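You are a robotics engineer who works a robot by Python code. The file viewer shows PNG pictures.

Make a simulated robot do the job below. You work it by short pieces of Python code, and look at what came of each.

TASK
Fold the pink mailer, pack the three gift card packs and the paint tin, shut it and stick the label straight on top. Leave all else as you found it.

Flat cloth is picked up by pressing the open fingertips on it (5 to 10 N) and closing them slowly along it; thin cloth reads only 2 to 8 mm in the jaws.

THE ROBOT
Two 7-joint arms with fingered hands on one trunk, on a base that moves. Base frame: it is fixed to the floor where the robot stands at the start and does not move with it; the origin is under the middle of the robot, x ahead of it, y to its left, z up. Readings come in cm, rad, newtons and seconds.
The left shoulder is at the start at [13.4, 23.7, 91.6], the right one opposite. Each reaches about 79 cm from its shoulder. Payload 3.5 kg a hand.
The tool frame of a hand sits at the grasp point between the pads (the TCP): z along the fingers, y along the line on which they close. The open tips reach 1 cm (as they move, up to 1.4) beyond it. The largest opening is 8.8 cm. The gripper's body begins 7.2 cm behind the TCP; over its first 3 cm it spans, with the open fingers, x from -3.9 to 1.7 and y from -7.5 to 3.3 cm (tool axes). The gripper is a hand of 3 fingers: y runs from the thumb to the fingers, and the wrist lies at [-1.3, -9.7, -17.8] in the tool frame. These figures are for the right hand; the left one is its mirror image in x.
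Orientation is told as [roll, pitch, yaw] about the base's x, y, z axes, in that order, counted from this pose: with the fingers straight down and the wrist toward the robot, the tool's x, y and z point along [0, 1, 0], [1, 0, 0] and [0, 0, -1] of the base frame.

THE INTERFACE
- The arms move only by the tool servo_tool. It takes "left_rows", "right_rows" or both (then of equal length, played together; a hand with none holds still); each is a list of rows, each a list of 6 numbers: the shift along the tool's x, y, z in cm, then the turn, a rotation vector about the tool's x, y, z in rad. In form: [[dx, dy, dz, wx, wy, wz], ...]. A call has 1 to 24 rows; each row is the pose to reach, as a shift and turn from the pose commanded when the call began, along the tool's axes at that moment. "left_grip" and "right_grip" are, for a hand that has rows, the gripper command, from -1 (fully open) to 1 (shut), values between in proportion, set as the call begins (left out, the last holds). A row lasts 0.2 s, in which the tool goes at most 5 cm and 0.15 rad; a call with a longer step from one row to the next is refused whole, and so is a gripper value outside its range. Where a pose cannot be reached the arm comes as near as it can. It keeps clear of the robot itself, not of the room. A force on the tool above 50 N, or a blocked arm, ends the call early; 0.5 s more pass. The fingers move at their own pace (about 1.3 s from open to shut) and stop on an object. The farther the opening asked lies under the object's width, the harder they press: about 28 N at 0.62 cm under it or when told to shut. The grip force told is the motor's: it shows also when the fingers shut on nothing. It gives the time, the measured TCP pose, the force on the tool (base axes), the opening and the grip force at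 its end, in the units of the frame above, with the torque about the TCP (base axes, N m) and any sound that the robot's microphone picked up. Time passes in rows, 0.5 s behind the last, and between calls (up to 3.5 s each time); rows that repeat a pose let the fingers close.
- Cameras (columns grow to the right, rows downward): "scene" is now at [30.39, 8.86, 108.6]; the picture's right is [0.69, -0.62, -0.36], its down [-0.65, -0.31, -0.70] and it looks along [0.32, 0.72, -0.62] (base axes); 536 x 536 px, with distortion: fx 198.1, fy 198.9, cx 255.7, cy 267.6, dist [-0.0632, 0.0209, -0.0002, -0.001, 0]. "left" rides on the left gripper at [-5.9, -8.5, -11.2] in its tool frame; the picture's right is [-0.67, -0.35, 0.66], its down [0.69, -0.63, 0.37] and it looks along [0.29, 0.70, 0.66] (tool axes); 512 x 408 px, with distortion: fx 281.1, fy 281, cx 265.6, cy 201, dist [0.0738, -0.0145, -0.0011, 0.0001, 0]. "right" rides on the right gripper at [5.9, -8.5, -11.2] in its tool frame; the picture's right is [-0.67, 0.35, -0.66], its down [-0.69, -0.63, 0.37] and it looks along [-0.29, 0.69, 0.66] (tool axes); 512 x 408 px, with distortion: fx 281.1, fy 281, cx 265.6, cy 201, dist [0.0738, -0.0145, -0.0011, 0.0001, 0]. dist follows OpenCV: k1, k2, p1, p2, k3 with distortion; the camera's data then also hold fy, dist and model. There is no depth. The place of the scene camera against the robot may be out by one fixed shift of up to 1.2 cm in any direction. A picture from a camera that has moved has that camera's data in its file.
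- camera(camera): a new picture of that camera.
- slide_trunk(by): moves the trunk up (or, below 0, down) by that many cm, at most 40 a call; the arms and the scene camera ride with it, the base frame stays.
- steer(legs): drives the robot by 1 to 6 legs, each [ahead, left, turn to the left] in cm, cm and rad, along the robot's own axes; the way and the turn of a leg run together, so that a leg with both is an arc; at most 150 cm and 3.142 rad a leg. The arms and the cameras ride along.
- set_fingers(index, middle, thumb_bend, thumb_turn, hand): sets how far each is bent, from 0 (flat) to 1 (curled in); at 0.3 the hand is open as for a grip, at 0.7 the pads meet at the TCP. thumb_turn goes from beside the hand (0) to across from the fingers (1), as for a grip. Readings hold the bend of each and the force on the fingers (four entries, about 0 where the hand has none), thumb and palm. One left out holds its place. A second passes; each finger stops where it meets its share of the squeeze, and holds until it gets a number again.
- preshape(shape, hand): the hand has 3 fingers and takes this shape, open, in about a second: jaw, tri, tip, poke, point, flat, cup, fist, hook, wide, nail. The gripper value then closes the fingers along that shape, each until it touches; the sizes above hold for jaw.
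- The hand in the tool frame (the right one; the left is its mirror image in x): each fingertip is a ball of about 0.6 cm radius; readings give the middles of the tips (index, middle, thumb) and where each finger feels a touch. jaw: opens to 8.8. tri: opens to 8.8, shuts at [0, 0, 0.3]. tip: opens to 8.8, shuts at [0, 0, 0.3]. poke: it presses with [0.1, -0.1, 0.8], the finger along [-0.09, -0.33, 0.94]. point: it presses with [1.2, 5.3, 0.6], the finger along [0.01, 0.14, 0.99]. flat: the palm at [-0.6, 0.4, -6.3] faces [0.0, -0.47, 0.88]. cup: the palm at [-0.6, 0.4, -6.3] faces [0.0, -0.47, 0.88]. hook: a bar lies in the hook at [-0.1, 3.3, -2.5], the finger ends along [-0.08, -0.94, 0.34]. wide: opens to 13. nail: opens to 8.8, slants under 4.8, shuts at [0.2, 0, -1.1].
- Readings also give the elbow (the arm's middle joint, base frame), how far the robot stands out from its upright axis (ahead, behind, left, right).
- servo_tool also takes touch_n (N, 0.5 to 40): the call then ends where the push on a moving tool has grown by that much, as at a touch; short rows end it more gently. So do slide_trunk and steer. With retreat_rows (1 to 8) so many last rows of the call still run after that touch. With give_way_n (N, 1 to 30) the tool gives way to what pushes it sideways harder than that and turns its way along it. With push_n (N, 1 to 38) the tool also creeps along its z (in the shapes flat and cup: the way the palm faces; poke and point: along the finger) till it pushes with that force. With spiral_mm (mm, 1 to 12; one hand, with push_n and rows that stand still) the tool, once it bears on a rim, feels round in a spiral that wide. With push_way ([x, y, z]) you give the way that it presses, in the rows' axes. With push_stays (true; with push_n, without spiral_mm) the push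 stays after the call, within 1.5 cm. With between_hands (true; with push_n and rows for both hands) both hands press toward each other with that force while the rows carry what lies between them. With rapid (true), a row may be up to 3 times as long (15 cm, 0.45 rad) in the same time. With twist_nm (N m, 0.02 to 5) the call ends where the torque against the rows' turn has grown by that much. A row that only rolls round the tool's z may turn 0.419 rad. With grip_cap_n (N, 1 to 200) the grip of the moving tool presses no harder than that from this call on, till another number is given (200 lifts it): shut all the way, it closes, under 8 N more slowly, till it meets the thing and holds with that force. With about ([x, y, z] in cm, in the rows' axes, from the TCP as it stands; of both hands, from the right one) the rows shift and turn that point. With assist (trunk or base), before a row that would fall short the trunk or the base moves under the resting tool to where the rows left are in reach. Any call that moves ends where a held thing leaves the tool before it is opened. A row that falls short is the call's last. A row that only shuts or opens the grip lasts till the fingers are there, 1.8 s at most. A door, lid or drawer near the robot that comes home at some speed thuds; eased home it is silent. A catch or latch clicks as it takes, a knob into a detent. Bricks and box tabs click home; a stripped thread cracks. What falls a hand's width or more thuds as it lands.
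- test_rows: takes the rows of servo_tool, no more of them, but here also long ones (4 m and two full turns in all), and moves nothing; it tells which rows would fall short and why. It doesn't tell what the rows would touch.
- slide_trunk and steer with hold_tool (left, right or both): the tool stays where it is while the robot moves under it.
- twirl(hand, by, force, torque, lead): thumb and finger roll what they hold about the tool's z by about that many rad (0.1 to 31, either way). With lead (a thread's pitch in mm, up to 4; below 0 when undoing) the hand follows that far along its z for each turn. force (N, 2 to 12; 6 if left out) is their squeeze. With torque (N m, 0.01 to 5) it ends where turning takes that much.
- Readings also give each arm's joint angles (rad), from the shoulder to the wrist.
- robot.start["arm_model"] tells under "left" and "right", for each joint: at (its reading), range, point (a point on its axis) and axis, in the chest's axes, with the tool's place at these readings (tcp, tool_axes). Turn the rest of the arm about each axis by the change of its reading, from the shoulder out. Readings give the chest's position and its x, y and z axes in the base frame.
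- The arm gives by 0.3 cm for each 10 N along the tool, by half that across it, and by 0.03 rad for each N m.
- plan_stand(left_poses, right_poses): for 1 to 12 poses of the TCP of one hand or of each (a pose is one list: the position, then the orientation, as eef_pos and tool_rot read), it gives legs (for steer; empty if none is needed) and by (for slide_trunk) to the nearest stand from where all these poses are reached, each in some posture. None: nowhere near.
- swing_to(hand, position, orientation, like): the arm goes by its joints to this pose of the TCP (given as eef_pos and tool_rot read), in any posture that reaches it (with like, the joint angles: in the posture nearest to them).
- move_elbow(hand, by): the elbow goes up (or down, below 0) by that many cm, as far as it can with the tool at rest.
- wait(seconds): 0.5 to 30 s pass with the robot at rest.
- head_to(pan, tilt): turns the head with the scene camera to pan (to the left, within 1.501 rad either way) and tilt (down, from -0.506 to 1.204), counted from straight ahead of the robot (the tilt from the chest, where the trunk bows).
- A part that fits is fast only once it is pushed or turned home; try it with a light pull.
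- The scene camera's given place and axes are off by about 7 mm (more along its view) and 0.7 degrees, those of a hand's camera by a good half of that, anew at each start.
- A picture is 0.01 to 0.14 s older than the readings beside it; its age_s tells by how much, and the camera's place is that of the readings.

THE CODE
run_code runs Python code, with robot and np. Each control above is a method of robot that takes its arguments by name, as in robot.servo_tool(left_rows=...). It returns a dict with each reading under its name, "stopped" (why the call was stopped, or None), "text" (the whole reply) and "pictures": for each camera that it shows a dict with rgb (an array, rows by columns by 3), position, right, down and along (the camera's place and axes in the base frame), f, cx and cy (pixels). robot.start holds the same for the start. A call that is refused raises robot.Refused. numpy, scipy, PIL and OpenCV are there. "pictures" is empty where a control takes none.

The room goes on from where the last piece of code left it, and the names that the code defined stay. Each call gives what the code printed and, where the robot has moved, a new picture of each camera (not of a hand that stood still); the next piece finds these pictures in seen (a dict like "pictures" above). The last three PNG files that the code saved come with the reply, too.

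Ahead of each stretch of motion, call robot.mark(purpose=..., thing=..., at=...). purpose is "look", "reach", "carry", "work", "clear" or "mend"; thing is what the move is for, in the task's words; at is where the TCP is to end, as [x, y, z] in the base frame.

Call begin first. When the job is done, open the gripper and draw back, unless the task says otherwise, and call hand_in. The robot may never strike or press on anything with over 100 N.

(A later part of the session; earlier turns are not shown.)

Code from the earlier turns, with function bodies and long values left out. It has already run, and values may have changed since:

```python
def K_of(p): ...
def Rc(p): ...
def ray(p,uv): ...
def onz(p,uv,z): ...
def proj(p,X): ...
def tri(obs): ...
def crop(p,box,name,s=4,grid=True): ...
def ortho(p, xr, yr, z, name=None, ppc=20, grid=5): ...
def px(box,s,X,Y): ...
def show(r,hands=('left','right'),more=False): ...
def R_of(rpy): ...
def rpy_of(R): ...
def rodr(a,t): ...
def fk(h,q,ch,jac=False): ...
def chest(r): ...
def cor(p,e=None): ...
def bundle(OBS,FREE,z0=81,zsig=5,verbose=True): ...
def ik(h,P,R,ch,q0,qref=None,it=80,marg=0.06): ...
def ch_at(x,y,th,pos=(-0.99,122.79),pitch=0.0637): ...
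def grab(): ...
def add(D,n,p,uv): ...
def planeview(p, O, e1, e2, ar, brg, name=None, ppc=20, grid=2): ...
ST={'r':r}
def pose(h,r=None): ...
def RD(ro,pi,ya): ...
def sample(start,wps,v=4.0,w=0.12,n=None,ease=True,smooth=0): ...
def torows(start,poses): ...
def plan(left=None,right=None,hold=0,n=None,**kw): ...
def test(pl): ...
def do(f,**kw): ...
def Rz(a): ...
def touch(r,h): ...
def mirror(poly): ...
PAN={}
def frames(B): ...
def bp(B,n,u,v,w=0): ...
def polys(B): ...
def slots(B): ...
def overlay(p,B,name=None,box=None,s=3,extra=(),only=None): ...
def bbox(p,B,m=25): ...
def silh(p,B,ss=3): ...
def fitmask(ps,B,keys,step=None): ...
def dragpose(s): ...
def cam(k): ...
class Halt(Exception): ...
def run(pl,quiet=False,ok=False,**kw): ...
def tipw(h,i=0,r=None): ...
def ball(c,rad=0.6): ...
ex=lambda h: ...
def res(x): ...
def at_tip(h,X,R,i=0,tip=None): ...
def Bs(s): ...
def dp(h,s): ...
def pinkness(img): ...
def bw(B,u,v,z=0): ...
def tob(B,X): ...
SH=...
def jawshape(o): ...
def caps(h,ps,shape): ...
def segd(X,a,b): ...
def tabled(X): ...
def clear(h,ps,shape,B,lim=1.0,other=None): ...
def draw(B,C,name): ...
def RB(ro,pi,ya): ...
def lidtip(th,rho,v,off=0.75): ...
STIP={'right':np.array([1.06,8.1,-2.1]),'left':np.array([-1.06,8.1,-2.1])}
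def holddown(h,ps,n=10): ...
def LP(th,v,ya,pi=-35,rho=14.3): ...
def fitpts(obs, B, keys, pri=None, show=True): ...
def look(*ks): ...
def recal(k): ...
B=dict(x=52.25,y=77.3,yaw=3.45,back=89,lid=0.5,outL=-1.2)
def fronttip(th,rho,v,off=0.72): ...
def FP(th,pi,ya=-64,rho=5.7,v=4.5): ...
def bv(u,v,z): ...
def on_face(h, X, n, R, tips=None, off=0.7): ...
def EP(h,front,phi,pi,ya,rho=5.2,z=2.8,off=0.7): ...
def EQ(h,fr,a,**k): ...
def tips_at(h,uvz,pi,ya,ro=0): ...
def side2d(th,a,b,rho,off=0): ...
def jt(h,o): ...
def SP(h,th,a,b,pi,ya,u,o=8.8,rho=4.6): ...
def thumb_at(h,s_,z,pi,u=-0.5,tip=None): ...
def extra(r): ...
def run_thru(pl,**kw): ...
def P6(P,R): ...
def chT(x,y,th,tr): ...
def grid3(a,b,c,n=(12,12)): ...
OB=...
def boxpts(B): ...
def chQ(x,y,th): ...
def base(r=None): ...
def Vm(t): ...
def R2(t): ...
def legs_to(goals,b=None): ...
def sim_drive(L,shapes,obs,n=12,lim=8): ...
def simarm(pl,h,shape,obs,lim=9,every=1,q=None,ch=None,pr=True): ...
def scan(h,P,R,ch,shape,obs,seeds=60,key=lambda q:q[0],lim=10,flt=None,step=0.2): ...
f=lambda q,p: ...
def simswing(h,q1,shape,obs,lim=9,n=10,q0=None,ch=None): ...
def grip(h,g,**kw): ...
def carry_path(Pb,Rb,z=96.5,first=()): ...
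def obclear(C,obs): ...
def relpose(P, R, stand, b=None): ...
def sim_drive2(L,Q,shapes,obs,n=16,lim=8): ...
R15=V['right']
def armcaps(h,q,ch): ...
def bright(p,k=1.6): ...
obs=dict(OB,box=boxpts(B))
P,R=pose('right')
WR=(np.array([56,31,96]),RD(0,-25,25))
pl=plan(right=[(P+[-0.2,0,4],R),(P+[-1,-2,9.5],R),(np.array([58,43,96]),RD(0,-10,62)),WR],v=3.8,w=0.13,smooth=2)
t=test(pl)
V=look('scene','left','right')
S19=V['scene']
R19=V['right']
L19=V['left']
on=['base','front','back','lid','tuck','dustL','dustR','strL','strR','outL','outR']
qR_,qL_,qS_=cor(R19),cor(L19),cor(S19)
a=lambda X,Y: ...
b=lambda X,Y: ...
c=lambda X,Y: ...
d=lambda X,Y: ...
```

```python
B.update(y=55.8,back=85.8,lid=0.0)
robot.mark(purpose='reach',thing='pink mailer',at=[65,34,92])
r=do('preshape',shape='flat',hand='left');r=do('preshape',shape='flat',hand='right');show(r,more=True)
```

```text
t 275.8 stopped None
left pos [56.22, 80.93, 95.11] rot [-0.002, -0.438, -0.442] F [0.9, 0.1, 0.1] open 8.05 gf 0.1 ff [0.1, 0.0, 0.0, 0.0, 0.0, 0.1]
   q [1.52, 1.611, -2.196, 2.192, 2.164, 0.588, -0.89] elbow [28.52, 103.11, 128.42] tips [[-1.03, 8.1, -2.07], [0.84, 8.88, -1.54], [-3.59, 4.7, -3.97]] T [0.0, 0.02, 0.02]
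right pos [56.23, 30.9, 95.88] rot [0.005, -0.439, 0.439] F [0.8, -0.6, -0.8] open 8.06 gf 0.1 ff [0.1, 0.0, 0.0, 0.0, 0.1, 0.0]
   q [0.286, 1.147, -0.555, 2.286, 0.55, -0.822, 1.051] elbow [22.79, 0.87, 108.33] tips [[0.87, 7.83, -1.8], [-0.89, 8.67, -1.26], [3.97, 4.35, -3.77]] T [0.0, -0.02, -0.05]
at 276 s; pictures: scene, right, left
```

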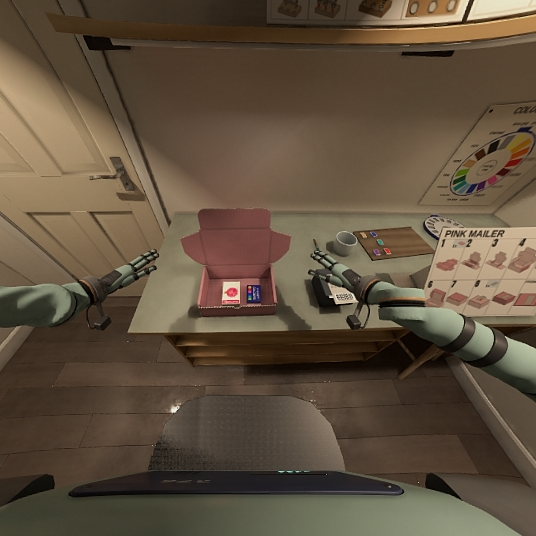

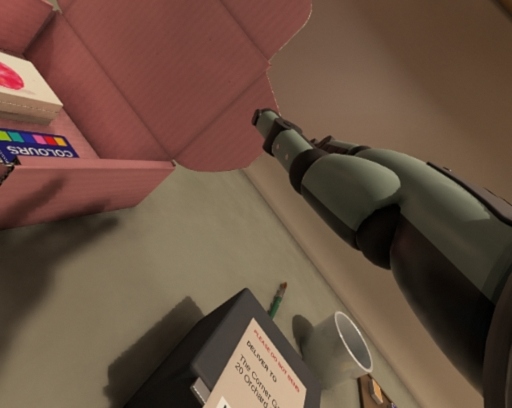

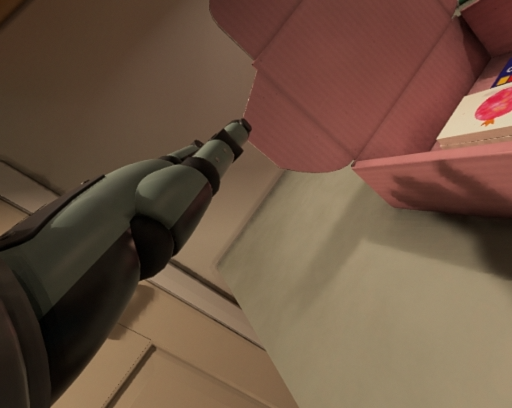

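```python
SH['flat']=[((0.6,2.6,-5.8),(0.85,5.8,-3.9),0.8,'idx1'),((0.85,5.8,-3.9),(1.06,8.1,-2.1),0.6,'idx2'),((-1.1,2.7,-5.7),(-0.95,6.2,-3.9),0.8,'mid1'),((-0.95,6.2,-3.9),(-0.87,8.9,-1.6),0.6,'mid2'),((1.8,-2.2,-7.8),(3.0,1.3,-5.8),1.35,'thumb1'),((3.0,1.3,-5.8),(3.6,4.7,-3.95),0.7,'thumb2')]
HU,HH,CV,DD=8.15,7.3,10.9,6.15
def lidpt(s,n,v,phi):
    p=np.radians(phi);return bw(B,HU-s*np.sin(p)-n*np.cos(p),v,HH+s*np.cos(p)-n*np.sin(p))
def dustpose(h,th,phi,psi,off=(0,0,0),s=10,back=1.8,pit=28,gap=0.0):
    m=1 if h=='right' else -1;R=RB(0,-pit,m*psi);f=R@np.array([0.07*m,0.79,0.61]);f/=np.linalg.norm(f)
    t=np.radians(th);fb=Rz(-B['yaw'])@f;psp=np.degrees(np.arctan2(m*fb[1],fb[0]))
    rho=0.72+gap
    if th<=90-psp:
        E=lidpt(s,DD*np.sin(t),-m*(CV+DD*np.cos(t)),phi)
        nrm=np.array([f[1],-f[0],0])*m;nrm/=np.linalg.norm(nrm)
        X=E+rho*nrm+back*f
    else:
        r_=DD-back*0.985;X=lidpt(s-back*0.17,r_*np.sin(t)-rho*np.cos(t),-m*(CV+r_*np.cos(t)+rho*np.sin(t)),phi)
    return at_tip(h,X+bv(off[0],-m*off[1],off[2]),R,tip=STIP[h])
def tipof(h,ps): return ps[0]+ps[1]@STIP[h]
W={h:[dustpose(h,0,-4.2,42,off=(-2.0,4.0,0.8)),dustpose(h,0,-4.2,50,off=(0.3,1.4,0.1)),dustpose(h,0,-4.2,50,gap=0.7)] for h in ('left','right')}
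pl=plan(**W,v=2.5,w=0.1,smooth=1)
for h in pl:
    for ps in pl[h]: print(h,np.round(tob(B,tipof(h,ps)),1),clear(h,ps,'flat',B,0.6))
obs=dict(OB,box=boxpts(B))
Q={h:simarm(pl,h,'flat',obs,every=4,lim=5) for h in pl};t=test(pl)
seq=[(2,0,50),(4,3,50),(6,3,42),(9,3,33),(13,3,25),(20,3,20),(30,3,17),(45,4,15),(60,4,15),(70,4,15),(72,4,15),(85,5,15),(100,5,15),(100,20,15),(100,38,15)]
for h in pl:
    print(h);simarm({h:[dustpose(h,*s) for s in seq]},h,'flat',OB,q=Q[h],every=2,lim=5)
for s in seq:
    b=dict(B,lid=s[1]+4.2,dustL=s[0],dustR=s[0]);ps=dustpose('right',*s);print(s,np.round(tob(B,tipof('right',ps)),2),clear('right',ps,'flat',b,1.0,other=caps('left',dustpose('left',*s),'flat')))
```

```text
left [ 1.9 21.3 19.8] []
left [ 3.4 21.  19.4] []
left [ 5.1 20.7 18.9] []
left [ 6.7 20.5 18.4] []
left [ 8.3 20.  17.9] []
left [ 9.6 18.9 17.5] []
left [10.5 17.5 17.1] []
left [11.1 16.4 17. ] []
right [  1.1 -21.1  20.5] []
right [  2.6 -20.9  20. ] []
right [  4.4 -20.7  19.3] []
right [  6.2 -20.5  18.7] []
right [  7.9 -20.1  18.1] []
right [  9.4 -19.   17.5] []
right [ 10.4 -17.6  17.2] []
right [ 11.1 -16.4  17. ] []
0 [57.5 81.  94.7] err 0.0 q [ 1.49  1.58 -2.15  2.12  2.09  0.54 -0.78] elb [ 29. 102. 128.] {}
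4 [65.  80.8 92.5] err 0.0 q [ 1.4   1.35 -2.05  1.66  1.15  0.5   0.17] elb [ 35. 100. 125.] {'box': (2.5, 'idx2')}
7 [68.7 77.8 91.6] err 0.0 q [ 1.47  1.14 -2.16  1.41  0.88  0.66  0.42] elb [ 40.  96. 124.] {'box': (0.8, 'idx2')}
0 [57.6 30.9 95.4] err 0.0 q [ 0.35  1.15 -0.6   2.21  0.58 -0.74  0.98] elb [ 24.   1. 109.] {}
4 [65.7 31.  92.7] err 0.0 q [ 0.92  1.2  -1.25  1.74  0.89 -0.05  0.46] elb [ 33.   3. 116.] {'box': (2.6, 'idx2')}
7 [69.7 34.1 91.6] err 0.0 q [ 1.34  1.03 -1.81  1.44  0.76  0.35  0.58] elb [ 40.   9. 120.] {'box': (0.8, 'idx2')}
8 rows: every row is in reach
left fingertips at the last pose, as now bent (base frame): [[72.0, 72.7, 97.1], [74.0, 73.2, 97.1], [67.4, 73.9, 97.2]]
right fingertips at the last pose, as now bent (base frame): [[72.5, 39.3, 96.9], [74.5, 39.0, 96.9], [67.6, 38.2, 97.1]]
left
0 [67.2 77.4 91.6] err 0.0 q [ 1.46  1.19 -2.14  1.5   0.92  0.62  0.36] elb [ 39.  97. 124.] {}
2 [65.6 77.1 91.6] err 0.0 q [ 1.32  1.29 -1.92  1.68  1.33  0.4   0.01] elb [ 36.  99. 123.] {}
4 [63.8 76.1 91.5] err 0.0 q [ 1.37  1.29 -2.    1.93  2.28  0.69 -0.94] elb [ 36.  99. 124.] {}
6 [61.7 74.9 91.4] err 0.0 q [ 1.39  1.25 -2.05  2.07  2.41  0.99 -1.15] elb [ 37.  98. 124.] {}
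8 [59.2 72.5 91.2] err 0.0 q [ 1.38  1.2  -2.05  2.16  2.41  1.19 -1.27] elb [ 38.  97. 123.] {}
10 [58.8 71.3 91.3] err 0.0 q [ 1.38  1.17 -2.05  2.18  2.41  1.24 -1.3 ] elb [ 39.  97. 122.] {}
12 [58.2 69.2 91.2] err 0.0 q [ 1.38  1.11 -2.04  2.2   2.42  1.33 -1.35] elb [ 40.  96. 122.] {}
14 [54.  69.1 86.8] err 0.0 q [ 1.24  1.04 -2.07  2.2   2.22  1.49 -1.39] elb [ 40.  95. 118.] {}
right
0 [68.1 34.5 91.6] err 0.0 q [ 1.29  1.07 -1.75  1.52  0.8   0.29  0.53] elb [ 39.   8. 120.] {}
2 [66.6 34.8 91.6] err 0.0 q [ 0.88  1.08 -1.17  1.69  0.92 -0.14  0.4 ] elb [ 35.   5. 113.] {}
4 [64.7 35.6 91.5] err 0.0 q [ 0.45  0.79 -0.61  1.9   0.53 -0.73  0.76] elb [ 28.   8. 101.] {}
6 [62.6 36.7 91.4] err 0.0 q [ 0.34  0.64 -0.54  2.01  0.36 -0.97  0.91] elb [26. 11. 98.] {}
8 [60.  39.1 91.2] err 0.0 q [ 0.28  0.54 -0.56  2.08  0.26 -1.08  0.96] elb [24. 14. 96.] {}
10 [59.5 40.2 91.3] err 0.0 q [ 0.27  0.51 -0.58  2.1   0.24 -1.11  0.96] elb [24. 15. 95.] {}
12 [58.8 42.3 91.2] err 0.0 q [ 0.27  0.45 -0.61  2.1   0.19 -1.15  0.98] elb [24. 16. 94.] {}
14 [54.6 42.2 86.8] err 0.0 q [ 0.12  0.46 -0.67  2.11 -0.01 -1.02  1.  ] elb [19. 16. 93.] {}
(2, 0, 50) [  9.56 -16.03  17.  ] [('idx1', 'dustR', 0.5), ('idx2', 'dustR', 0.1)]
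(4, 3, 50) [  8.82 -16.02  16.96] [('idx1', 'dustR', 0.5), ('idx2', 'dustR', 0.1)]
(6, 3, 42) [  8.73 -16.24  16.95] [('idx1', 'dustR', 0.5), ('idx2', 'dustR', 0.1)]
(9, 3, 33) [  8.52 -16.48  16.93] [('idx1', 'dustR', 0.5), ('idx2', 'dustR', 0.1)]
(13, 3, 25) [  8.15 -16.66  16.91] [('idx1', 'dustR', 0.5), ('idx2', 'dustR', 0.1)]
(20, 3, 20) [  7.44 -16.61  16.87] [('idx1', 'dustR', 0.5), ('idx2', 'dustR', 0.1)]
(30, 3, 17) [  6.47 -16.26  16.82] [('idx1', 'dustR', 0.5), ('idx2', 'dustR', 0.1)]
(45, 4, 15) [  5.03 -15.35  16.67] [('idx1', 'dustR', 0.5), ('idx2', 'dustR', 0.2)]
(60, 4, 15) [  4.05 -14.08  16.6 ] [('idx1', 'dustR', 0.5), ('idx2', 'dustR', 0.2)]
(70, 4, 15) [  3.6  -13.1   16.57] [('idx1', 'dustR', 0.5), ('idx2', 'dustR', 0.2)]
(72, 4, 15) [  3.54 -12.94  16.7 ] [('idx1', 'dustR', 0.5), ('idx2', 'dustR', 0.2)]
(85, 5, 15) [  3.02 -12.    16.58] [('idx1', 'dustR', 0.9), ('idx2', 'dustR', 0.3)]
(100, 5, 15) [  2.89 -10.85  16.57] [('idx2', 'dustR', 0.3)]
(100, 20, 15) [  0.67 -10.85  14.89] [('idx2', 'dustR', 0.3)]
(100, 38, 15) [ -1.31 -10.85  12.21] [('idx2', 'dustR', 0.3), ('thumb2', 'dustR', 1.0)]
at 276 s; pictures: scene
```

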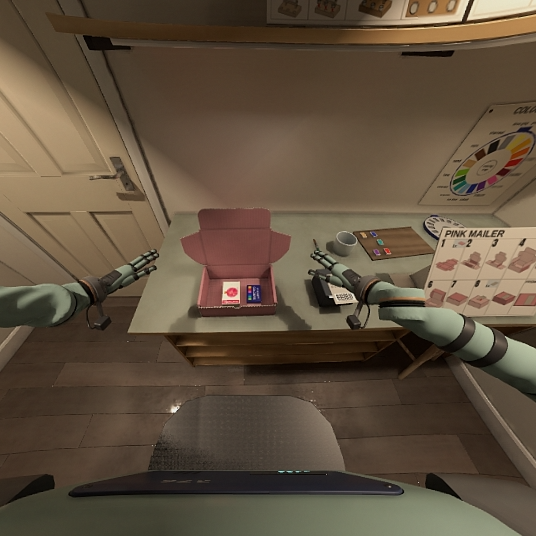

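```python
PIT=36
def dp(h,th,phi,psi,**k): return dustpose(h,th,phi,psi,pit=PIT,**k)
W={h:[dp(h,0,-4.2,38,off=(-2.0,4.0,0.8)),dp(h,0,-4.2,45,off=(0.3,1.4,0.1)),dp(h,0,-4.2,45,gap=0.7)] for h in ('left','right')}
pl=plan(**W,v=2.5,w=0.1,smooth=1)
Q={h:simarm(pl,h,'flat',obs,every=2,lim=5) for h in pl};t=test(pl)
seq=[(2,0,45),(4,3,45),(6,3,39),(9,3,32),(13,3,25),(20,3,20),(30,3,17),(45,4,15),(60,4,15),(70,4,15),(85,5,15),(100,5,15),(100,20,15),(100,38,15)]
for h in pl:
    print(h);simarm({h:[dp(h,*s) for s in seq]},h,'flat',OB,q=Q[h],every=2,lim=5)
for s in seq[-3:]:
    b=dict(B,lid=s[1]+4.2,dustL=s[0],dustR=s[0]);ps=dp('right',*s);print(s,np.round(tob(B,tipof('right',ps)),2),clear('right',ps,'flat',b,2.5,other=caps('left',dp('left',*s),'flat')))
```

```text
0 [57.5 80.9 94.7] err 0.0 q [ 1.48  1.57 -2.15  2.12  2.07  0.57 -0.78] elb [ 29. 102. 128.] {}
2 [61.2 80.7 93.4] err 0.0 q [ 1.35  1.47 -2.03  1.92  1.71  0.57 -0.45] elb [ 32. 102. 125.] {'box': (4.8, 'mid2')}
4 [65.2 80.2 92.1] err 0.0 q [ 1.3   1.33 -2.    1.69  1.37  0.66 -0.14] elb [ 35. 100. 123.] {'box': (2.7, 'idx2')}
6 [68.3 78.2 91.2] err 0.0 q [ 1.34  1.18 -2.06  1.46  1.09  0.74  0.13] elb [ 38.  97. 122.] {'box': (1.0, 'idx2')}
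7 [68.9 77.1 91. ] err 0.0 q [ 1.34  1.15 -2.04  1.45  1.11  0.73  0.13] elb [ 39.  97. 121.] {'box': (0.8, 'idx2')}
0 [57.6 31.  95.4] err 0.0 q [ 0.33  1.13 -0.59  2.21  0.55 -0.74  0.99] elb [ 24.   1. 108.] {}
2 [61.6 31.2 93.8] err 0.0 q [ 0.44  1.11 -0.7   2.    0.54 -0.43  0.81] elb [ 26.   2. 108.] {}
4 [65.9 31.6 92.3] err 0.0 q [ 0.62  1.08 -0.9   1.75  0.55 -0.1   0.64] elb [ 30.   3. 109.] {'box': (2.8, 'idx2')}
6 [69.2 33.7 91.2] err 0.0 q [ 0.92  1.04 -1.27  1.5   0.52  0.21  0.64] elb [ 36.   6. 113.] {'box': (1.0, 'idx2')}
7 [69.9 34.9 91. ] err 0.0 q [ 0.95  1.01 -1.29  1.47  0.52  0.21  0.64] elb [ 36.   7. 112.] {'box': (0.8, 'idx2')}
8 rows: every row is in reach
left fingertips at the last pose, as now bent (base frame): [[72.0, 72.9, 97.4], [74.0, 73.6, 97.5], [67.4, 73.6, 96.9]]
right fingertips at the last pose, as now bent (base frame): [[72.5, 39.2, 97.1], [74.6, 38.7, 97.3], [67.6, 38.5, 96.7]]
left
0 [67.4 76.6 91.1] err 0.0 q [ 1.33  1.19 -2.02  1.53  1.15  0.71  0.05] elb [ 38.  97. 122.] {}
2 [66.1 76.4 91. ] err 0.0 q [ 1.26  1.25 -1.93  1.67  1.45  0.63 -0.23] elb [ 36.  99. 121.] {}
4 [64.6 75.7 91. ] err 0.0 q [ 1.22  1.26 -1.9   1.88  2.03  0.82 -0.86] elb [ 36.  99. 121.] {}
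6 [62.5 74.7 90.9] err 0.0 q [ 1.22  1.23 -1.92  2.01  2.18  1.09 -1.13] elb [ 36.  99. 120.] {}
8 [60.1 72.2 90.7] err 0.0 q [ 1.19  1.18 -1.91  2.1   2.19  1.27 -1.28] elb [ 37.  98. 119.] {}
10 [59.1 70.2 90.4] err 0.0 q [ 1.18  1.13 -1.91  2.13  2.18  1.36 -1.35] elb [ 38.  97. 118.] {}
12 [56.8 69.  88.7] err 0.0 q [ 1.12  1.07 -1.92  2.15  2.11  1.46 -1.41] elb [ 38.  96. 116.] {}
13 [54.8 68.9 86. ] err 0.0 q [ 1.04  1.03 -1.93  2.11  2.01  1.52 -1.42] elb [ 37.  96. 114.] {}
right
0 [68.4 35.3 91.1] err 0.0 q [ 0.89  1.02 -1.22  1.55  0.53  0.15  0.62] elb [ 35.   6. 112.] {}
2 [67.  35.4 91. ] err 0.0 q [ 0.66  0.97 -0.94  1.67  0.56 -0.1   0.58] elb [ 32.   6. 107.] {}
4 [65.5 36.  91. ] err 0.0 q [ 0.36  0.69 -0.54  1.84  0.37 -0.53  0.67] elb [26. 10. 99.] {}
6 [63.4 37.  90.9] err 0.0 q [ 0.23  0.51 -0.45  1.95  0.19 -0.73  0.74] elb [23. 14. 95.] {}
8 [60.8 39.3 90.7] err 0.0 q [ 0.15  0.4  -0.47  2.02  0.08 -0.81  0.75] elb [20. 17. 93.] {}
10 [59.7 41.4 90.4] err 0.0 q [ 0.13  0.34 -0.5   2.03  0.01 -0.84  0.76] elb [20. 19. 92.] {}
12 [57.4 42.5 88.7] err 0.0 q [ 0.05  0.3  -0.53  2.04 -0.09 -0.79  0.76] elb [17. 20. 92.] {}
13 [55.4 42.4 86. ] err 0.0 q [-0.03  0.29 -0.55  2.02 -0.2  -0.69  0.77] elb [14. 20. 92.] {}
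(100, 5, 15) [  2.89 -10.85  16.57] [('idx1', 'dustR', 1.5), ('idx2', 'dustR', 0.3), ('mid2', 'dustR', 1.6), ('thumb2', 'dustR', 1.9)]
(100, 20, 15) [  0.67 -10.85  14.89] [('idx1', 'dustR', 1.5), ('idx2', 'dustR', 0.3), ('mid2', 'dustR', 1.6), ('thumb2', 'dustR', 1.7)]
(100, 38, 15) [ -1.31 -10.85  12.21] [('idx1', 'dustR', 1.3), ('idx2', 'dustR', 0.3), ('mid2', 'dustR', 1.6), ('thumb2', 'dustR', 1.2)]
at 276 s; pictures: scene
```

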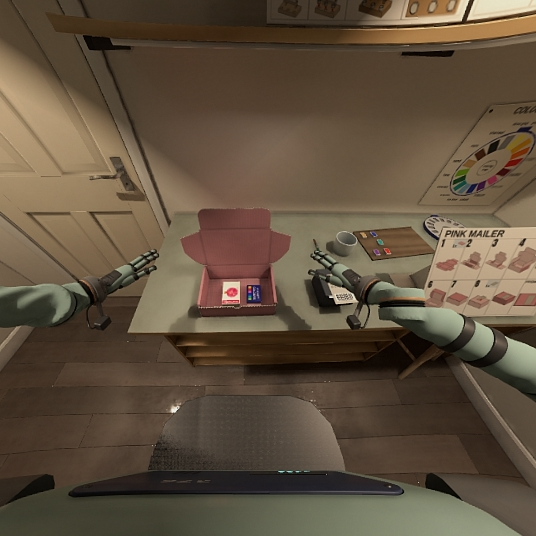

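```python
robot.mark(purpose='reach',thing='pink mailer',at=[float(v) for v in pl['right'][-1][0]])
r=run(pl)
for h in ('left','right'):
    P,R=pose(h);print(h,np.round(tob(B,P+R@np.array(r[h+'_fingertips'][0])),2))
```

```text
t 278.7 stopped None
left pos [68.77, 77.14, 90.91] rot [-0.003, -0.631, -0.757] F [-0.3, 0.2, 1.1] open 8.05 gf 0.1 ff [0.0, 0.1, 0.0, 0.1, 0.0, 0.0]
   q [1.346, 1.173, -2.042, 1.485, 1.134, 0.721, 0.091] elbow [38.44, 96.93, 121.81] tips [[-1.03, 8.1, -2.07], [0.84, 8.88, -1.54], [-3.37, 4.81, -4.04]] T [0.0, 0.01, -0.02]
right pos [69.35, 34.69, 91.12] rot [-0.006, -0.631, 0.806] F [0.0, -0.1, 0.6] open 0.01 gf 0.1 ff [0.0, 0.1, 0.0, 0.1, 0.0, 0.1]
   q [0.909, 1.031, -1.237, 1.525, 0.511, 0.173, 0.639] elbow [35.59, 6.0, 112.17] tips [[0.98, 8.08, -2.01], [-0.91, 8.87, -1.61], [3.41, 4.76, -3.96]] T [-0.01, -0.06, 0.01]
  | left joints allow a turn about the tool's z of: [4.363, -1.222] | right joints allow a turn about the tool's z of: [2.094, -4.538]
   miss left [-0.121  0.028 -0.121] 0.3
   miss right [-0.5   -0.166  0.089] 0.5
left [11.06 16.7  17.09]
right [ 10.7  -16.82  17.23]
at 279 s; pictures: scene, right, left
```

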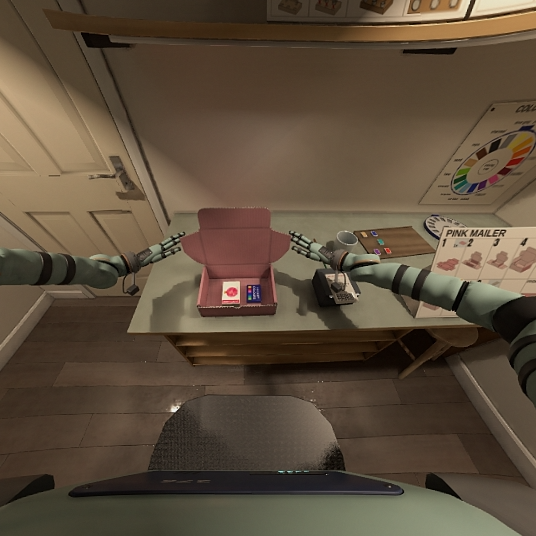

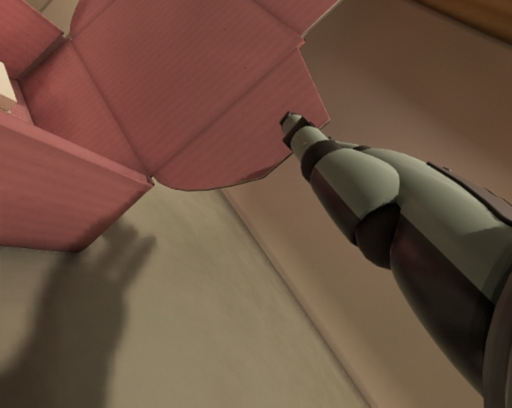

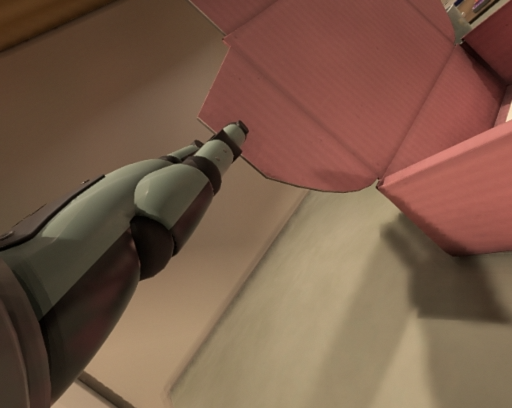

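```python
V=grab();S20=V['scene'];R20=V['right'];L20=V['left']
overlay(bright(R20),B,'a.png',(130,20,350,210),4.6,only=on)
overlay(bright(L20),B,'b.png',(180,20,400,210),4.6,only=on)
overlay(bright(S20,1.4),B,'c.png',(150,195,325,325),6,only=['dustL','dustR'])
```

```text
at 279 s; pictures: a.png, b.png, c.png
```

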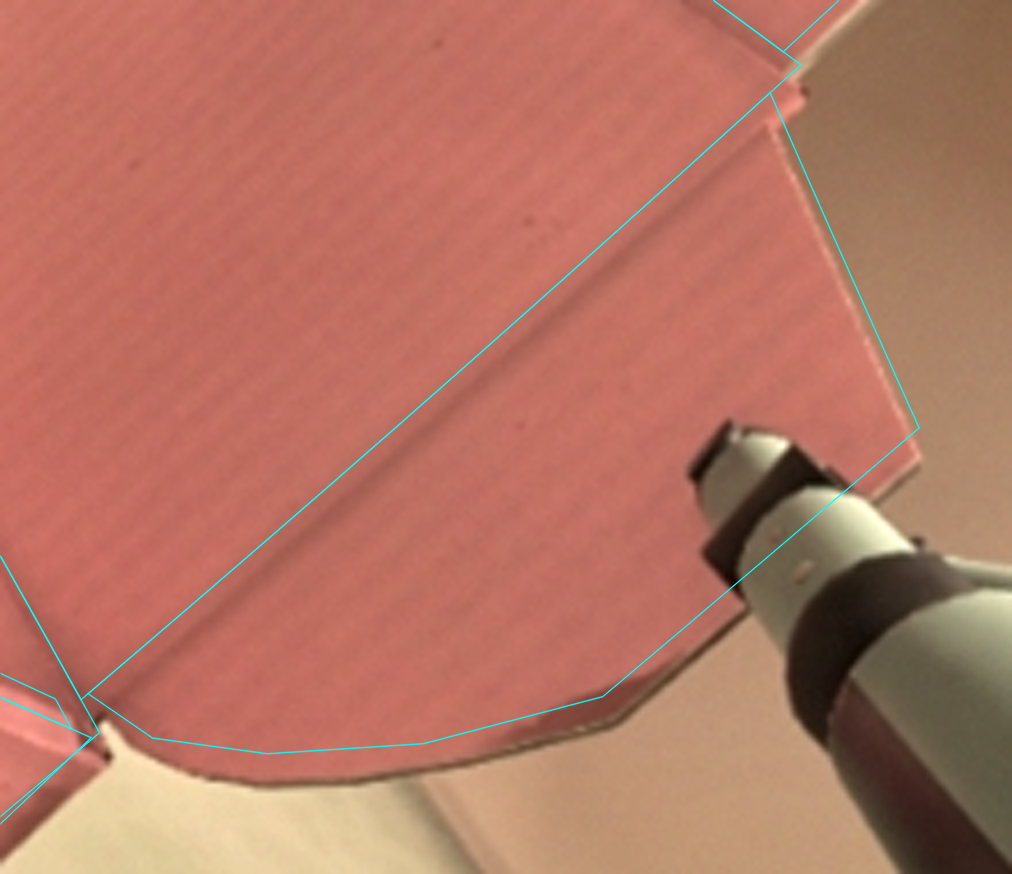

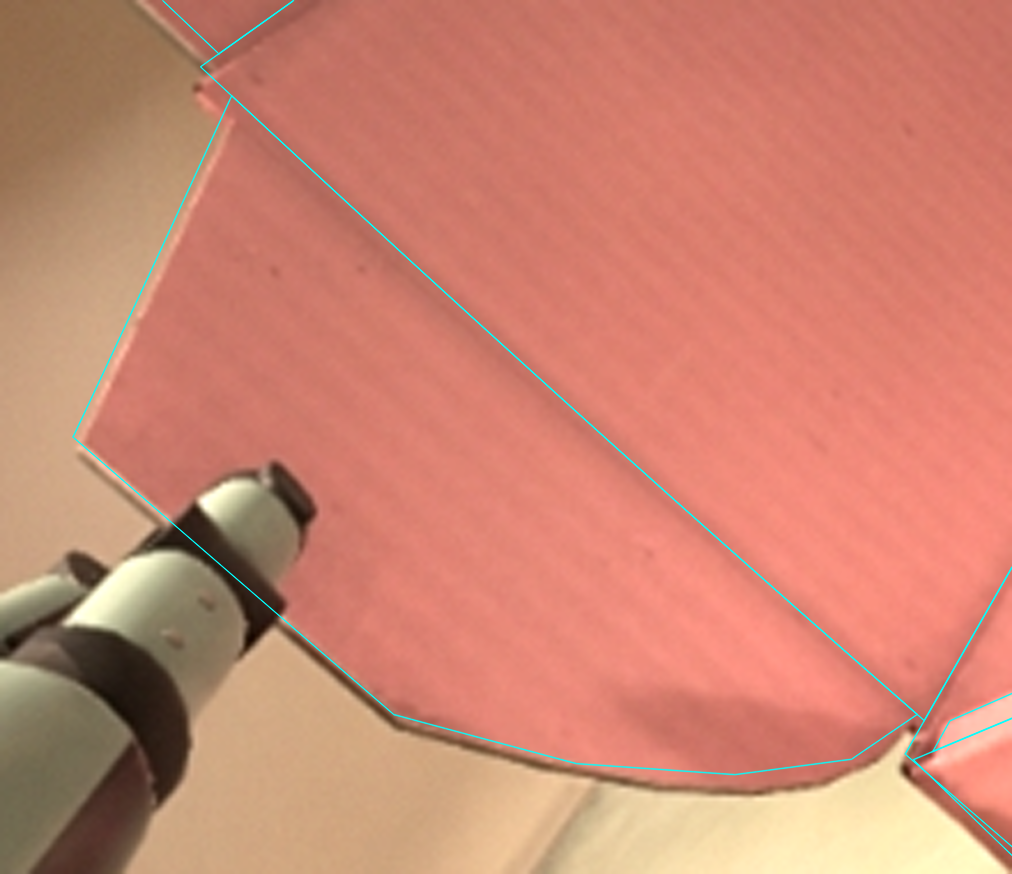

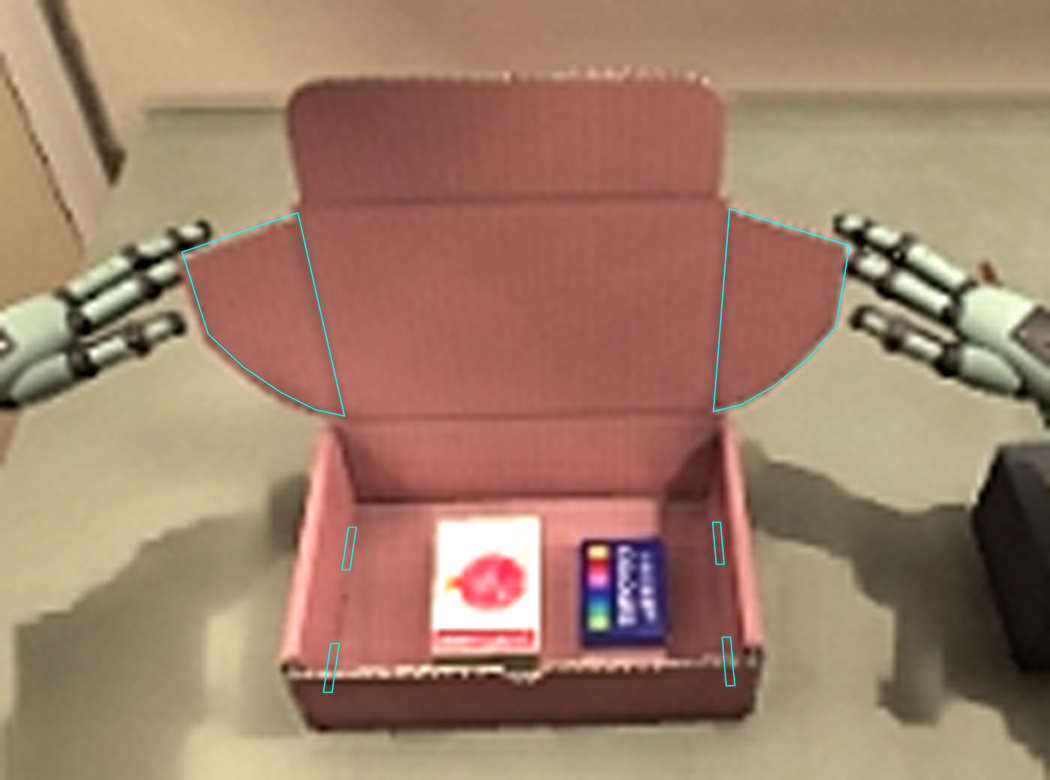

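```python
e=lambda X,Y:(cor(R20),px((130,20),4.6,X,Y));g=lambda X,Y:(cor(L20),px((180,20),4.6,X,Y))
for nm,o in (('R corner',[a(916,421),e(920,459)]),('R low',[a(789,533),e(618,724)]),('R hinge',[a(560,512),e(103,720)]),('R stub',[a(868,205),e(805,97)]),('L corner',[b(154,424),g(77,448)]),('L low',[b(292,538),g(398,724)]),('L hinge',[b(522,510),g(911,729)]),('L stub',[b(198,206),g(195,93)])):
    X,er=tri(o);print(nm,np.round(tob(B,X),2),er)
for nm,o in (('R corner',[a(916,421),e(920,459),c(967,327)]),('L corner',[b(154,424),g(77,448),c(80,352)])):
    X,er=tri(o);print(nm,np.round(tob(B,X),2),er)
```

```text
Traceback (most recent call last):
  File "code145", line 2, in <module>
    for nm,o in (('R corner',[a(916,421),e(920,459)]),('R low',[a(789,533),e(618,724)]),('R hinge',[a(560,512),e(103,720)]),('R stub',[a(868,205),e(805,97)]),('L corner',[b(154,424),g(77,448)]),('L low',[b(292,538),g(398,724)]),('L hinge',[b(522,510),g(911,729)]),('L stub',[b(198,206),g(195,93)])):
                                                                                                                                                                           ~^^^^^^^^^
TypeError: 'dict' object is not callable
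at 279 s; pictures: none, as the robot has not moved
```

```python
def ob(p,box,s): return lambda X,Y:(cor(p),px(box,s,X,Y))
oa,ob_,oc_,oe,og=ob(R19,(0,0),3.2),ob(L19,(190,0),3.2),ob(S19,(170,195),8),ob(R20,(130,20),4.6),ob(L20,(180,20),4.6)
for nm,o in (('R corner',[oa(916,421),oe(920,459)]),('R low',[oa(789,533),oe(618,724)]),('R hinge',[oa(560,512),oe(103,720)]),('R stub',[oa(868,205),oe(805,97)]),('L corner',[ob_(154,424),og(77,448)]),('L low',[ob_(292,538),og(398,724)]),('L hinge',[ob_(522,510),og(911,729)]),('L stub',[ob_(198,206),og(195,93)]),('R corner3',[oa(916,421),oe(920,459),oc_(967,327)]),('L corner3',[ob_(154,424),og(77,448),oc_(80,352)])):
    X,er=tri(o);print(nm,np.round(tob(B,X),2),er)
```

```text
R corner [  9.84 -16.93  19.14] [array([0.1, 0. ]), array([-0.1, -0. ])]
R low [  9.37 -17.06  13.56] [array([ 0.5, -0.1]), array([-0.8,  0.1])]
R hinge [  8.33 -11.21   7.41] [array([-0.6,  0.3]), array([ 1. , -0.4])]
R stub [  9.92 -10.57  22.09] [array([-0.1, -0. ]), array([ 0.1, -0. ])]
L corner [ 9.25 17.   19.15] [array([ 0., -0.]), array([-0.1,  0. ])]
L low [ 8.74 16.99 13.55] [array([-0.6, -0. ]), array([1.1, 0.1])]
L hinge [ 8.52 10.67  7.25] [array([0.4, 0.3]), array([-0.8, -0.3])]
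L stub [ 9.78 10.63 22.1 ] [array([ 0.1, -0. ]), array([-0.1, -0. ])]
R corner3 [  9.52 -17.03  19.1 ] [array([-0.4,  0.7]), array([-0.6, -1.1]), array([ 0.1, -0.2])]
L corner3 [ 8.65 17.24 19.06] [array([0.8, 1.5]), array([ 0.3, -2.1]), array([-0.1, -0.3])]
at 279 s; pictures: none, as the robot has not moved
```

```python
HU=8.25
pl={}
for h in ('left','right'):
    o=0.55 if h=='right' else -0.1
    rows=[dp(h,0,-4.2,45,off=(o,0,0),gap=0.1),dp(h,1,-2.0,45,off=(o*0.7,0,0)),dp(h,2.5,0.5,45,off=(o*0.5,0,0)),dp(h,4,3,45,off=(o*0.3,0,0)),dp(h,5.5,5,44),dp(h,8,5,40),dp(h,10.5,5,35),dp(h,14,5,30),dp(h,18,4.5,25),dp(h,23,4,21),dp(h,29,4,18.5),dp(h,35,4,17)]
    pl[h]=rows
t=test(pl);assert 'every row' in t['text']
robot.mark(purpose='work',thing='pink mailer',at=[float(v) for v in dp('right',100,38,15)[0]])
r=run(pl)
def tipsb(r=None):
    r=r or ST['r']
    for h in ('left','right'):
        P,R=pose(h,r);print(h,'index',np.round(tob(B,P+R@np.array(r[h+'_fingertips'][0])),2),'touch',[None if x is None else np.round(tob(B,P+R@np.array(x)),2).tolist() for x in (r.get(h+'_touch') or [])])
tipsb()
```

```text
12 rows: every row is in reach
left fingertips at the last pose, as now bent (base frame): [[66.9, 72.1, 97.3], [68.4, 73.6, 97.3], [62.6, 70.8, 96.9]]
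right fingertips at the last pose, as now bent (base frame): [[67.9, 39.9, 97.1], [69.3, 38.5, 97.3], [63.4, 41.0, 96.8]]
t 281.7 stopped None
left pos [61.87, 74.67, 90.77] rot [-0.015, -0.627, -0.257] F [-0.4, 6.6, 1.0] open 8.05 gf 0.0 ff [6.5, 0.1, 0.1, 0.1, 0.0, 0.1]
   q [1.211, 1.244, -1.915, 2.049, 2.175, 1.115, -1.15] elbow [36.05, 99.11, 120.04] tips [[-0.68, 7.95, -1.96], [0.84, 8.88, -1.54], [-3.4, 4.82, -3.8]] T [-0.45, -0.04, 0.17]
right pos [62.94, 37.02, 90.57] rot [0.019, -0.619, 0.303] F [0.3, -6.4, -0.8] open 8.05 gf 0.1 ff [6.2, 0.0, 0.1, 0.1, 0.1, 0.0]
   q [0.216, 0.527, -0.463, 1.979, 0.178, -0.752, 0.787] elbow [22.77, 13.7, 94.8] tips [[0.58, 8.27, -2.31], [-0.91, 8.87, -1.61], [3.41, 4.76, -3.96]] T [0.43, 0.01, -0.2]
  | left joints allow a turn about the tool's z of: [4.712, -5.061] | right joints allow a turn about the tool's z of: [0.698, -5.061] | heard: click, click, click, click
   miss left [-0.154  0.314 -0.017] 0.8
   miss right [ 0.075 -0.278 -0.217] 1.1
left index [ 5.95 16.77 16.76] touch [[3.75, 16.86, 17.24], None, None]
right index [  6.29 -16.81  16.99] touch [[4.06, -16.87, 17.4], None, None]
at 282 s; pictures: scene, right, left
```

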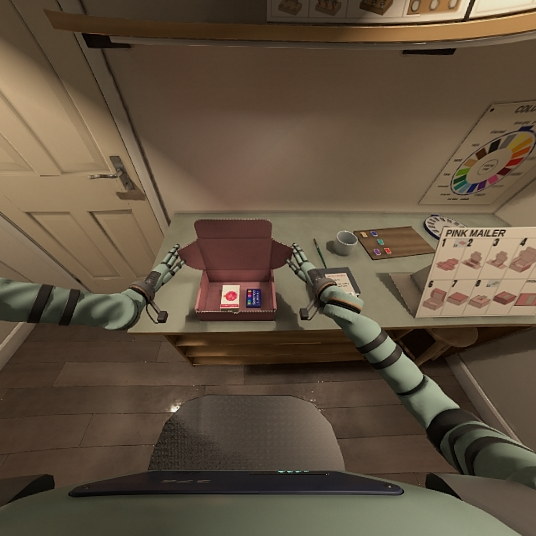

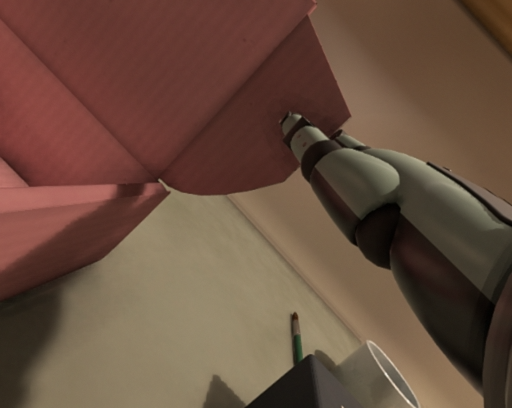

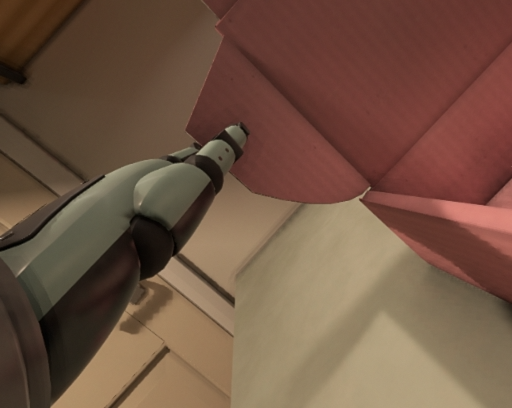

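```python
V=grab();S21=V['scene'];R21=V['right'];L21=V['left']
crop(bright(R21),(0,0,370,310),'a.png',s=3)
crop(bright(L21),(160,0,512,310),'b.png',s=3)
crop(bright(S21,1.4),(160,205,315,330),'c.png',s=7)
```

```text
at 282 s; pictures: a.png, b.png, c.png
```

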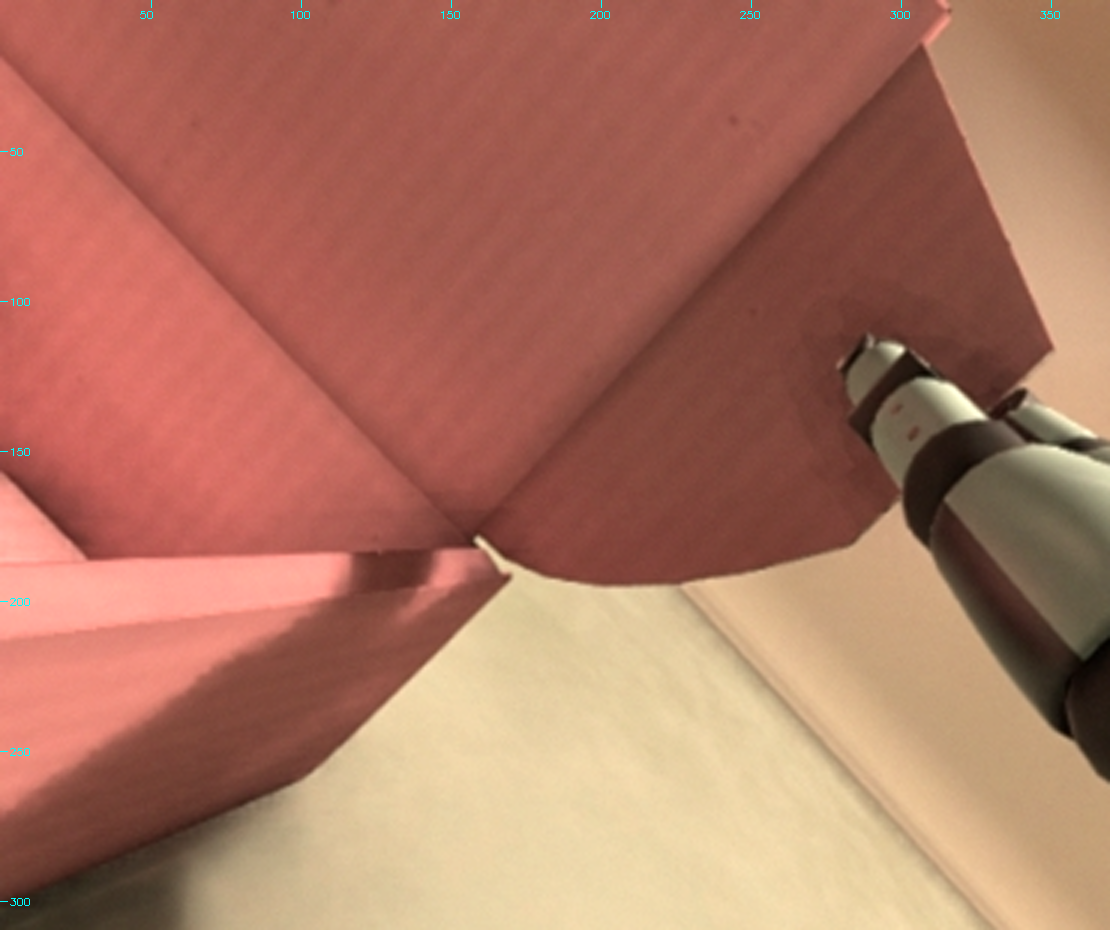

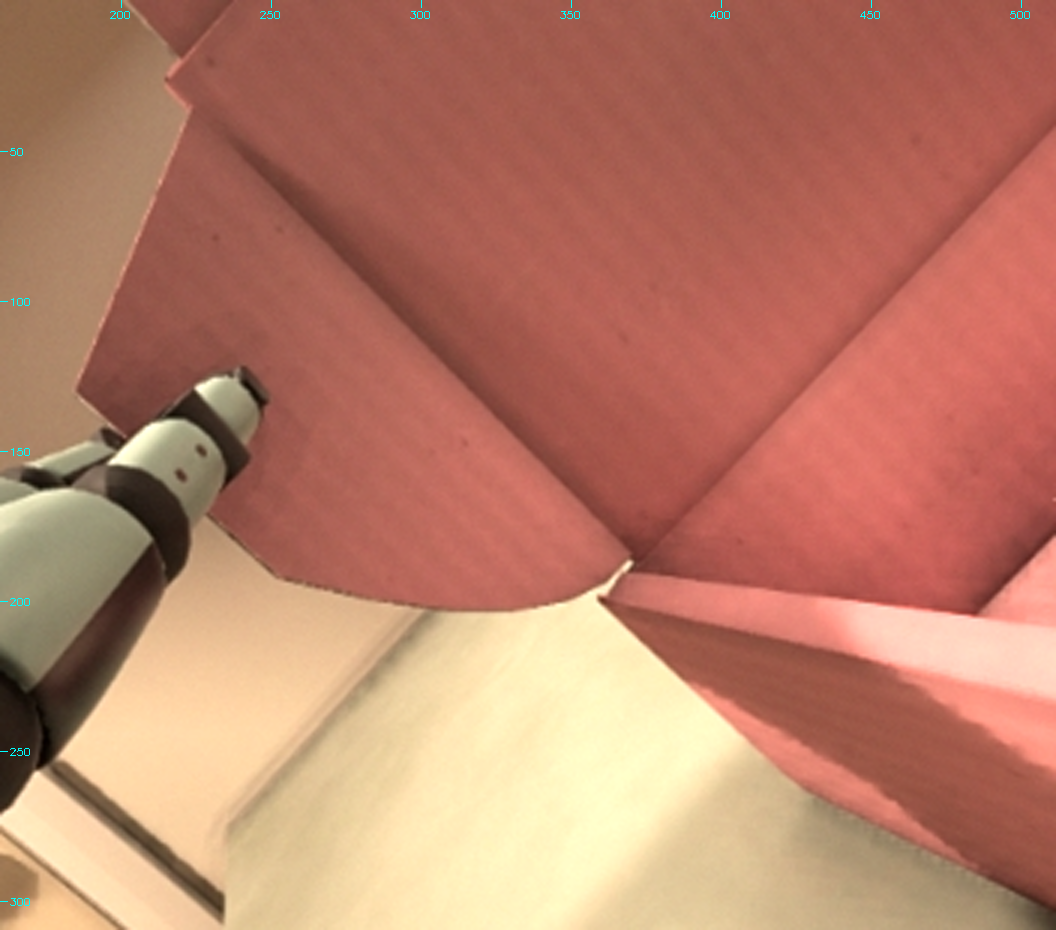

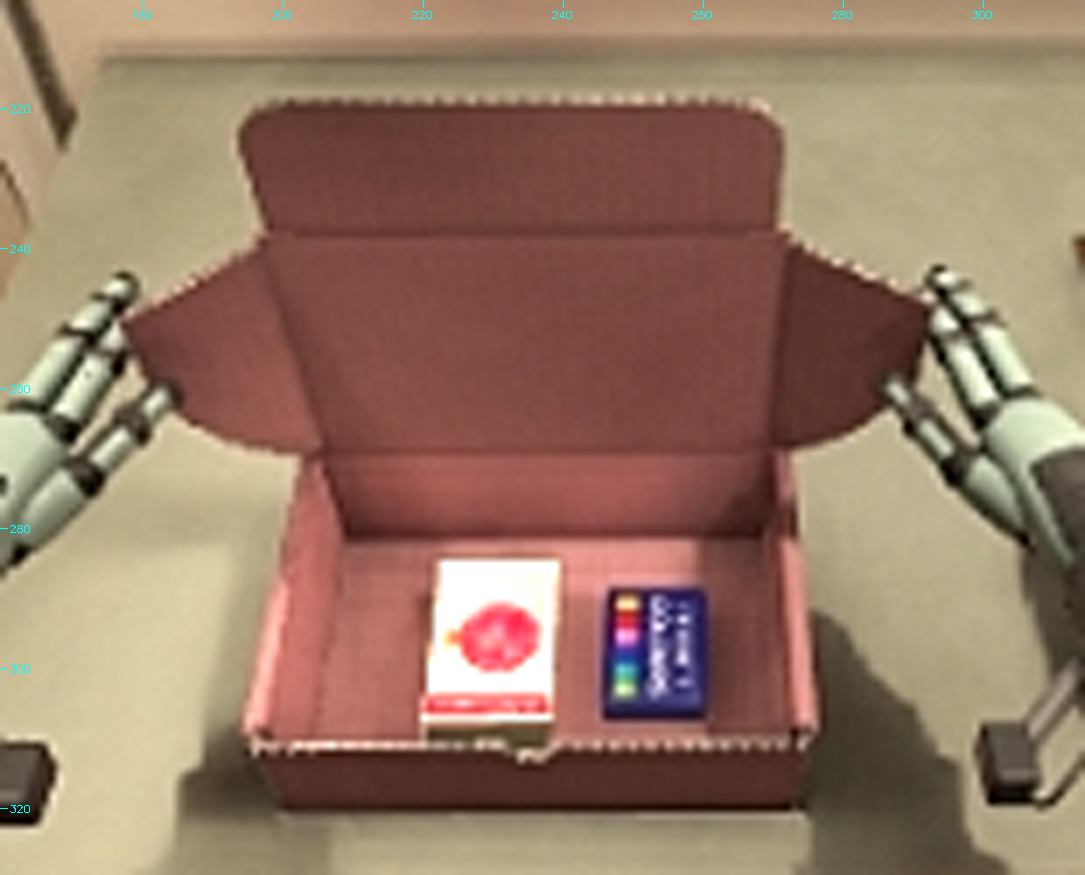

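```python
def O(p,box,s,L): return [(p,px(box,s,X,Y),n,m) for X,Y,n,m in L]
obsv=O(R21,(0,0),3,[(1053,348,'dustR',(26.9,-17.05)),(855,543,'dustR',(21.4,-17.05)),(922,43,'lid',(29.2,-10.85)),(473,540,'lid',(14.95,-10.95)),(512,576,'outR',(7.78,-19.15)),(303,778,'base',(7.78,-11.95))])+\
 O(L21,(160,0),3,[(77,390,'dustL',(26.9,17.05)),(277,577,'dustL',(21.4,17.05)),(190,108,'lid',(29.2,10.85)),(633,562,'lid',(14.95,10.95)),(598,597,'outL',(7.78,19.15)),(805,790,'base',(7.78,11.95))])+\
 O(S21,(160,205),7,[(281,810,'base',(-7.8,11.9)),(802,808,'base',(-7.8,-11.9)),(252,742,'front',(-14.95,11.5)),(808,742,'front',(-14.95,-11.5)),(265,237,'lid',(29.8,10.7)),(785,233,'lid',(29.8,-10.7)),(123,325,'dustL',(26.9,17.05)),(932,310,'dustR',(26.9,-17.05))])
B1=fitpts(obsv,B,['x','y','yaw','back','lid','dustL','dustR','front'])
B2=fitpts(obsv,B,['x','y','z','pitch','yaw','back','lid','dustL','dustR','front'])
```

```text
{'x': 59.51, 'y': 55.86, 'yaw': 0.45, 'back': 91.15, 'lid': 2.81, 'outL': 90, 'front': 85.83, 'efL': 90, 'ebL': 90, 'strL': 90, 'inL': 90, 'efR': 90, 'ebR': 90, 'outR': 90, 'strR': 90, 'inR': 90, 'dustL': 17.49, 'dustR': 13.47} 
 resid [-1.3  1.2 -4.7  1.9  0.7  1.9 -0.1  1.4 -1.8 -0.3 -0.2 -0.5 -3.  -3.3 -0.4 -1.4 -1.5 -5.3 -0.9  0.6 -0.  -1.1 -1.8  0.1  0.1  0.1 -0.5  0.1  0.3  0.2 -0.5
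 -0.1 -1.5 -0.4  1.3  0.5 -0.8 -1.2  0.8  0.3]
{'x': 59.49, 'y': 55.85, 'yaw': 0.51, 'back': 91.88, 'lid': 3.04, 'outL': 90, 'front': 83.92, 'efL': 90, 'ebL': 90, 'strL': 90, 'inL': 90, 'efR': 90, 'ebR': 90, 'outR': 90, 'strR': 90, 'inR': 90, 'z': 80.36, 'pitch': 1.08, 'dustL': 16.79, 'dustR': 13.94} 
 resid [-1.9  1.6 -5.1  2.2  0.4  2.8 -0.2  1.7 -1.5 -0.  -0.5 -0.2 -2.5 -2.7 -0.2 -1.1 -1.  -4.7 -0.7  0.9 -0.1 -0.9 -1.3  0.4 -0.  -0.3 -0.4 -0.3  0.1  0.2 -0.3
 -0.2 -1.3 -0.4  1.2  0.4 -0.7 -1.4  0.8  0.4]
at 282 s; pictures: none, as the robot has not moved
```

```python
B.update(x=59.5,y=55.85,yaw=0.5,back=90,lid=3,dustL=16,dustR=14,front=84.5);HU=7.65
def dp(h,th,phi,psi,**k): return dustpose(h,th,phi,psi,pit=PIT,**dict(dict(back=2.1,s=10.1),**k))
for h in ('left','right'):
    print(h,np.round(pose(h)[0],2),[np.round(dp(h,th,ph,17)[0],2).tolist() for th,ph in ((22,0),(30,0),(37,0))])
seq=[(36,-3,17),(43,-2,16.5),(51,-1,16),(60,0,15.5),(69,1,15),(78,2,15),(87,3,15),(95,3.5,15),(101,4,15),(104,4,15)]
pl={h:[dp(h,*s) for s in seq] for h in ('left','right')}
print([np.round(p[0],1).tolist() for p in pl['right']])
t=test(pl)
```

```text
left [61.87 74.67 90.77] [[62.12, 74.96, 91.15], [61.35, 74.58, 91.15], [60.73, 74.16, 91.15]]
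right [62.94 37.02 90.57] [[62.45, 36.78, 91.15], [61.68, 37.15, 91.15], [61.05, 37.56, 91.15]]
[[61.7, 37.5, 91.3], [60.9, 38.0, 91.3], [60.1, 38.6, 91.2], [59.3, 39.5, 91.1], [58.7, 40.3, 91.0], [58.2, 41.0, 90.7], [57.9, 41.6, 90.6], [57.7, 42.2, 90.6], [57.6, 42.6, 90.5], [57.6, 42.8, 90.5]]
10 rows: every row is in reach
left fingertips at the last pose, as now bent (base frame): [[62.4, 66.6, 96.8], [63.8, 67.9, 97.0], [58.1, 64.9, 96.4]]
right fingertips at the last pose, as now bent (base frame): [[62.5, 45.2, 97.3], [63.9, 44.0, 97.2], [58.1, 46.8, 96.6]]
at 282 s; pictures: scene
```

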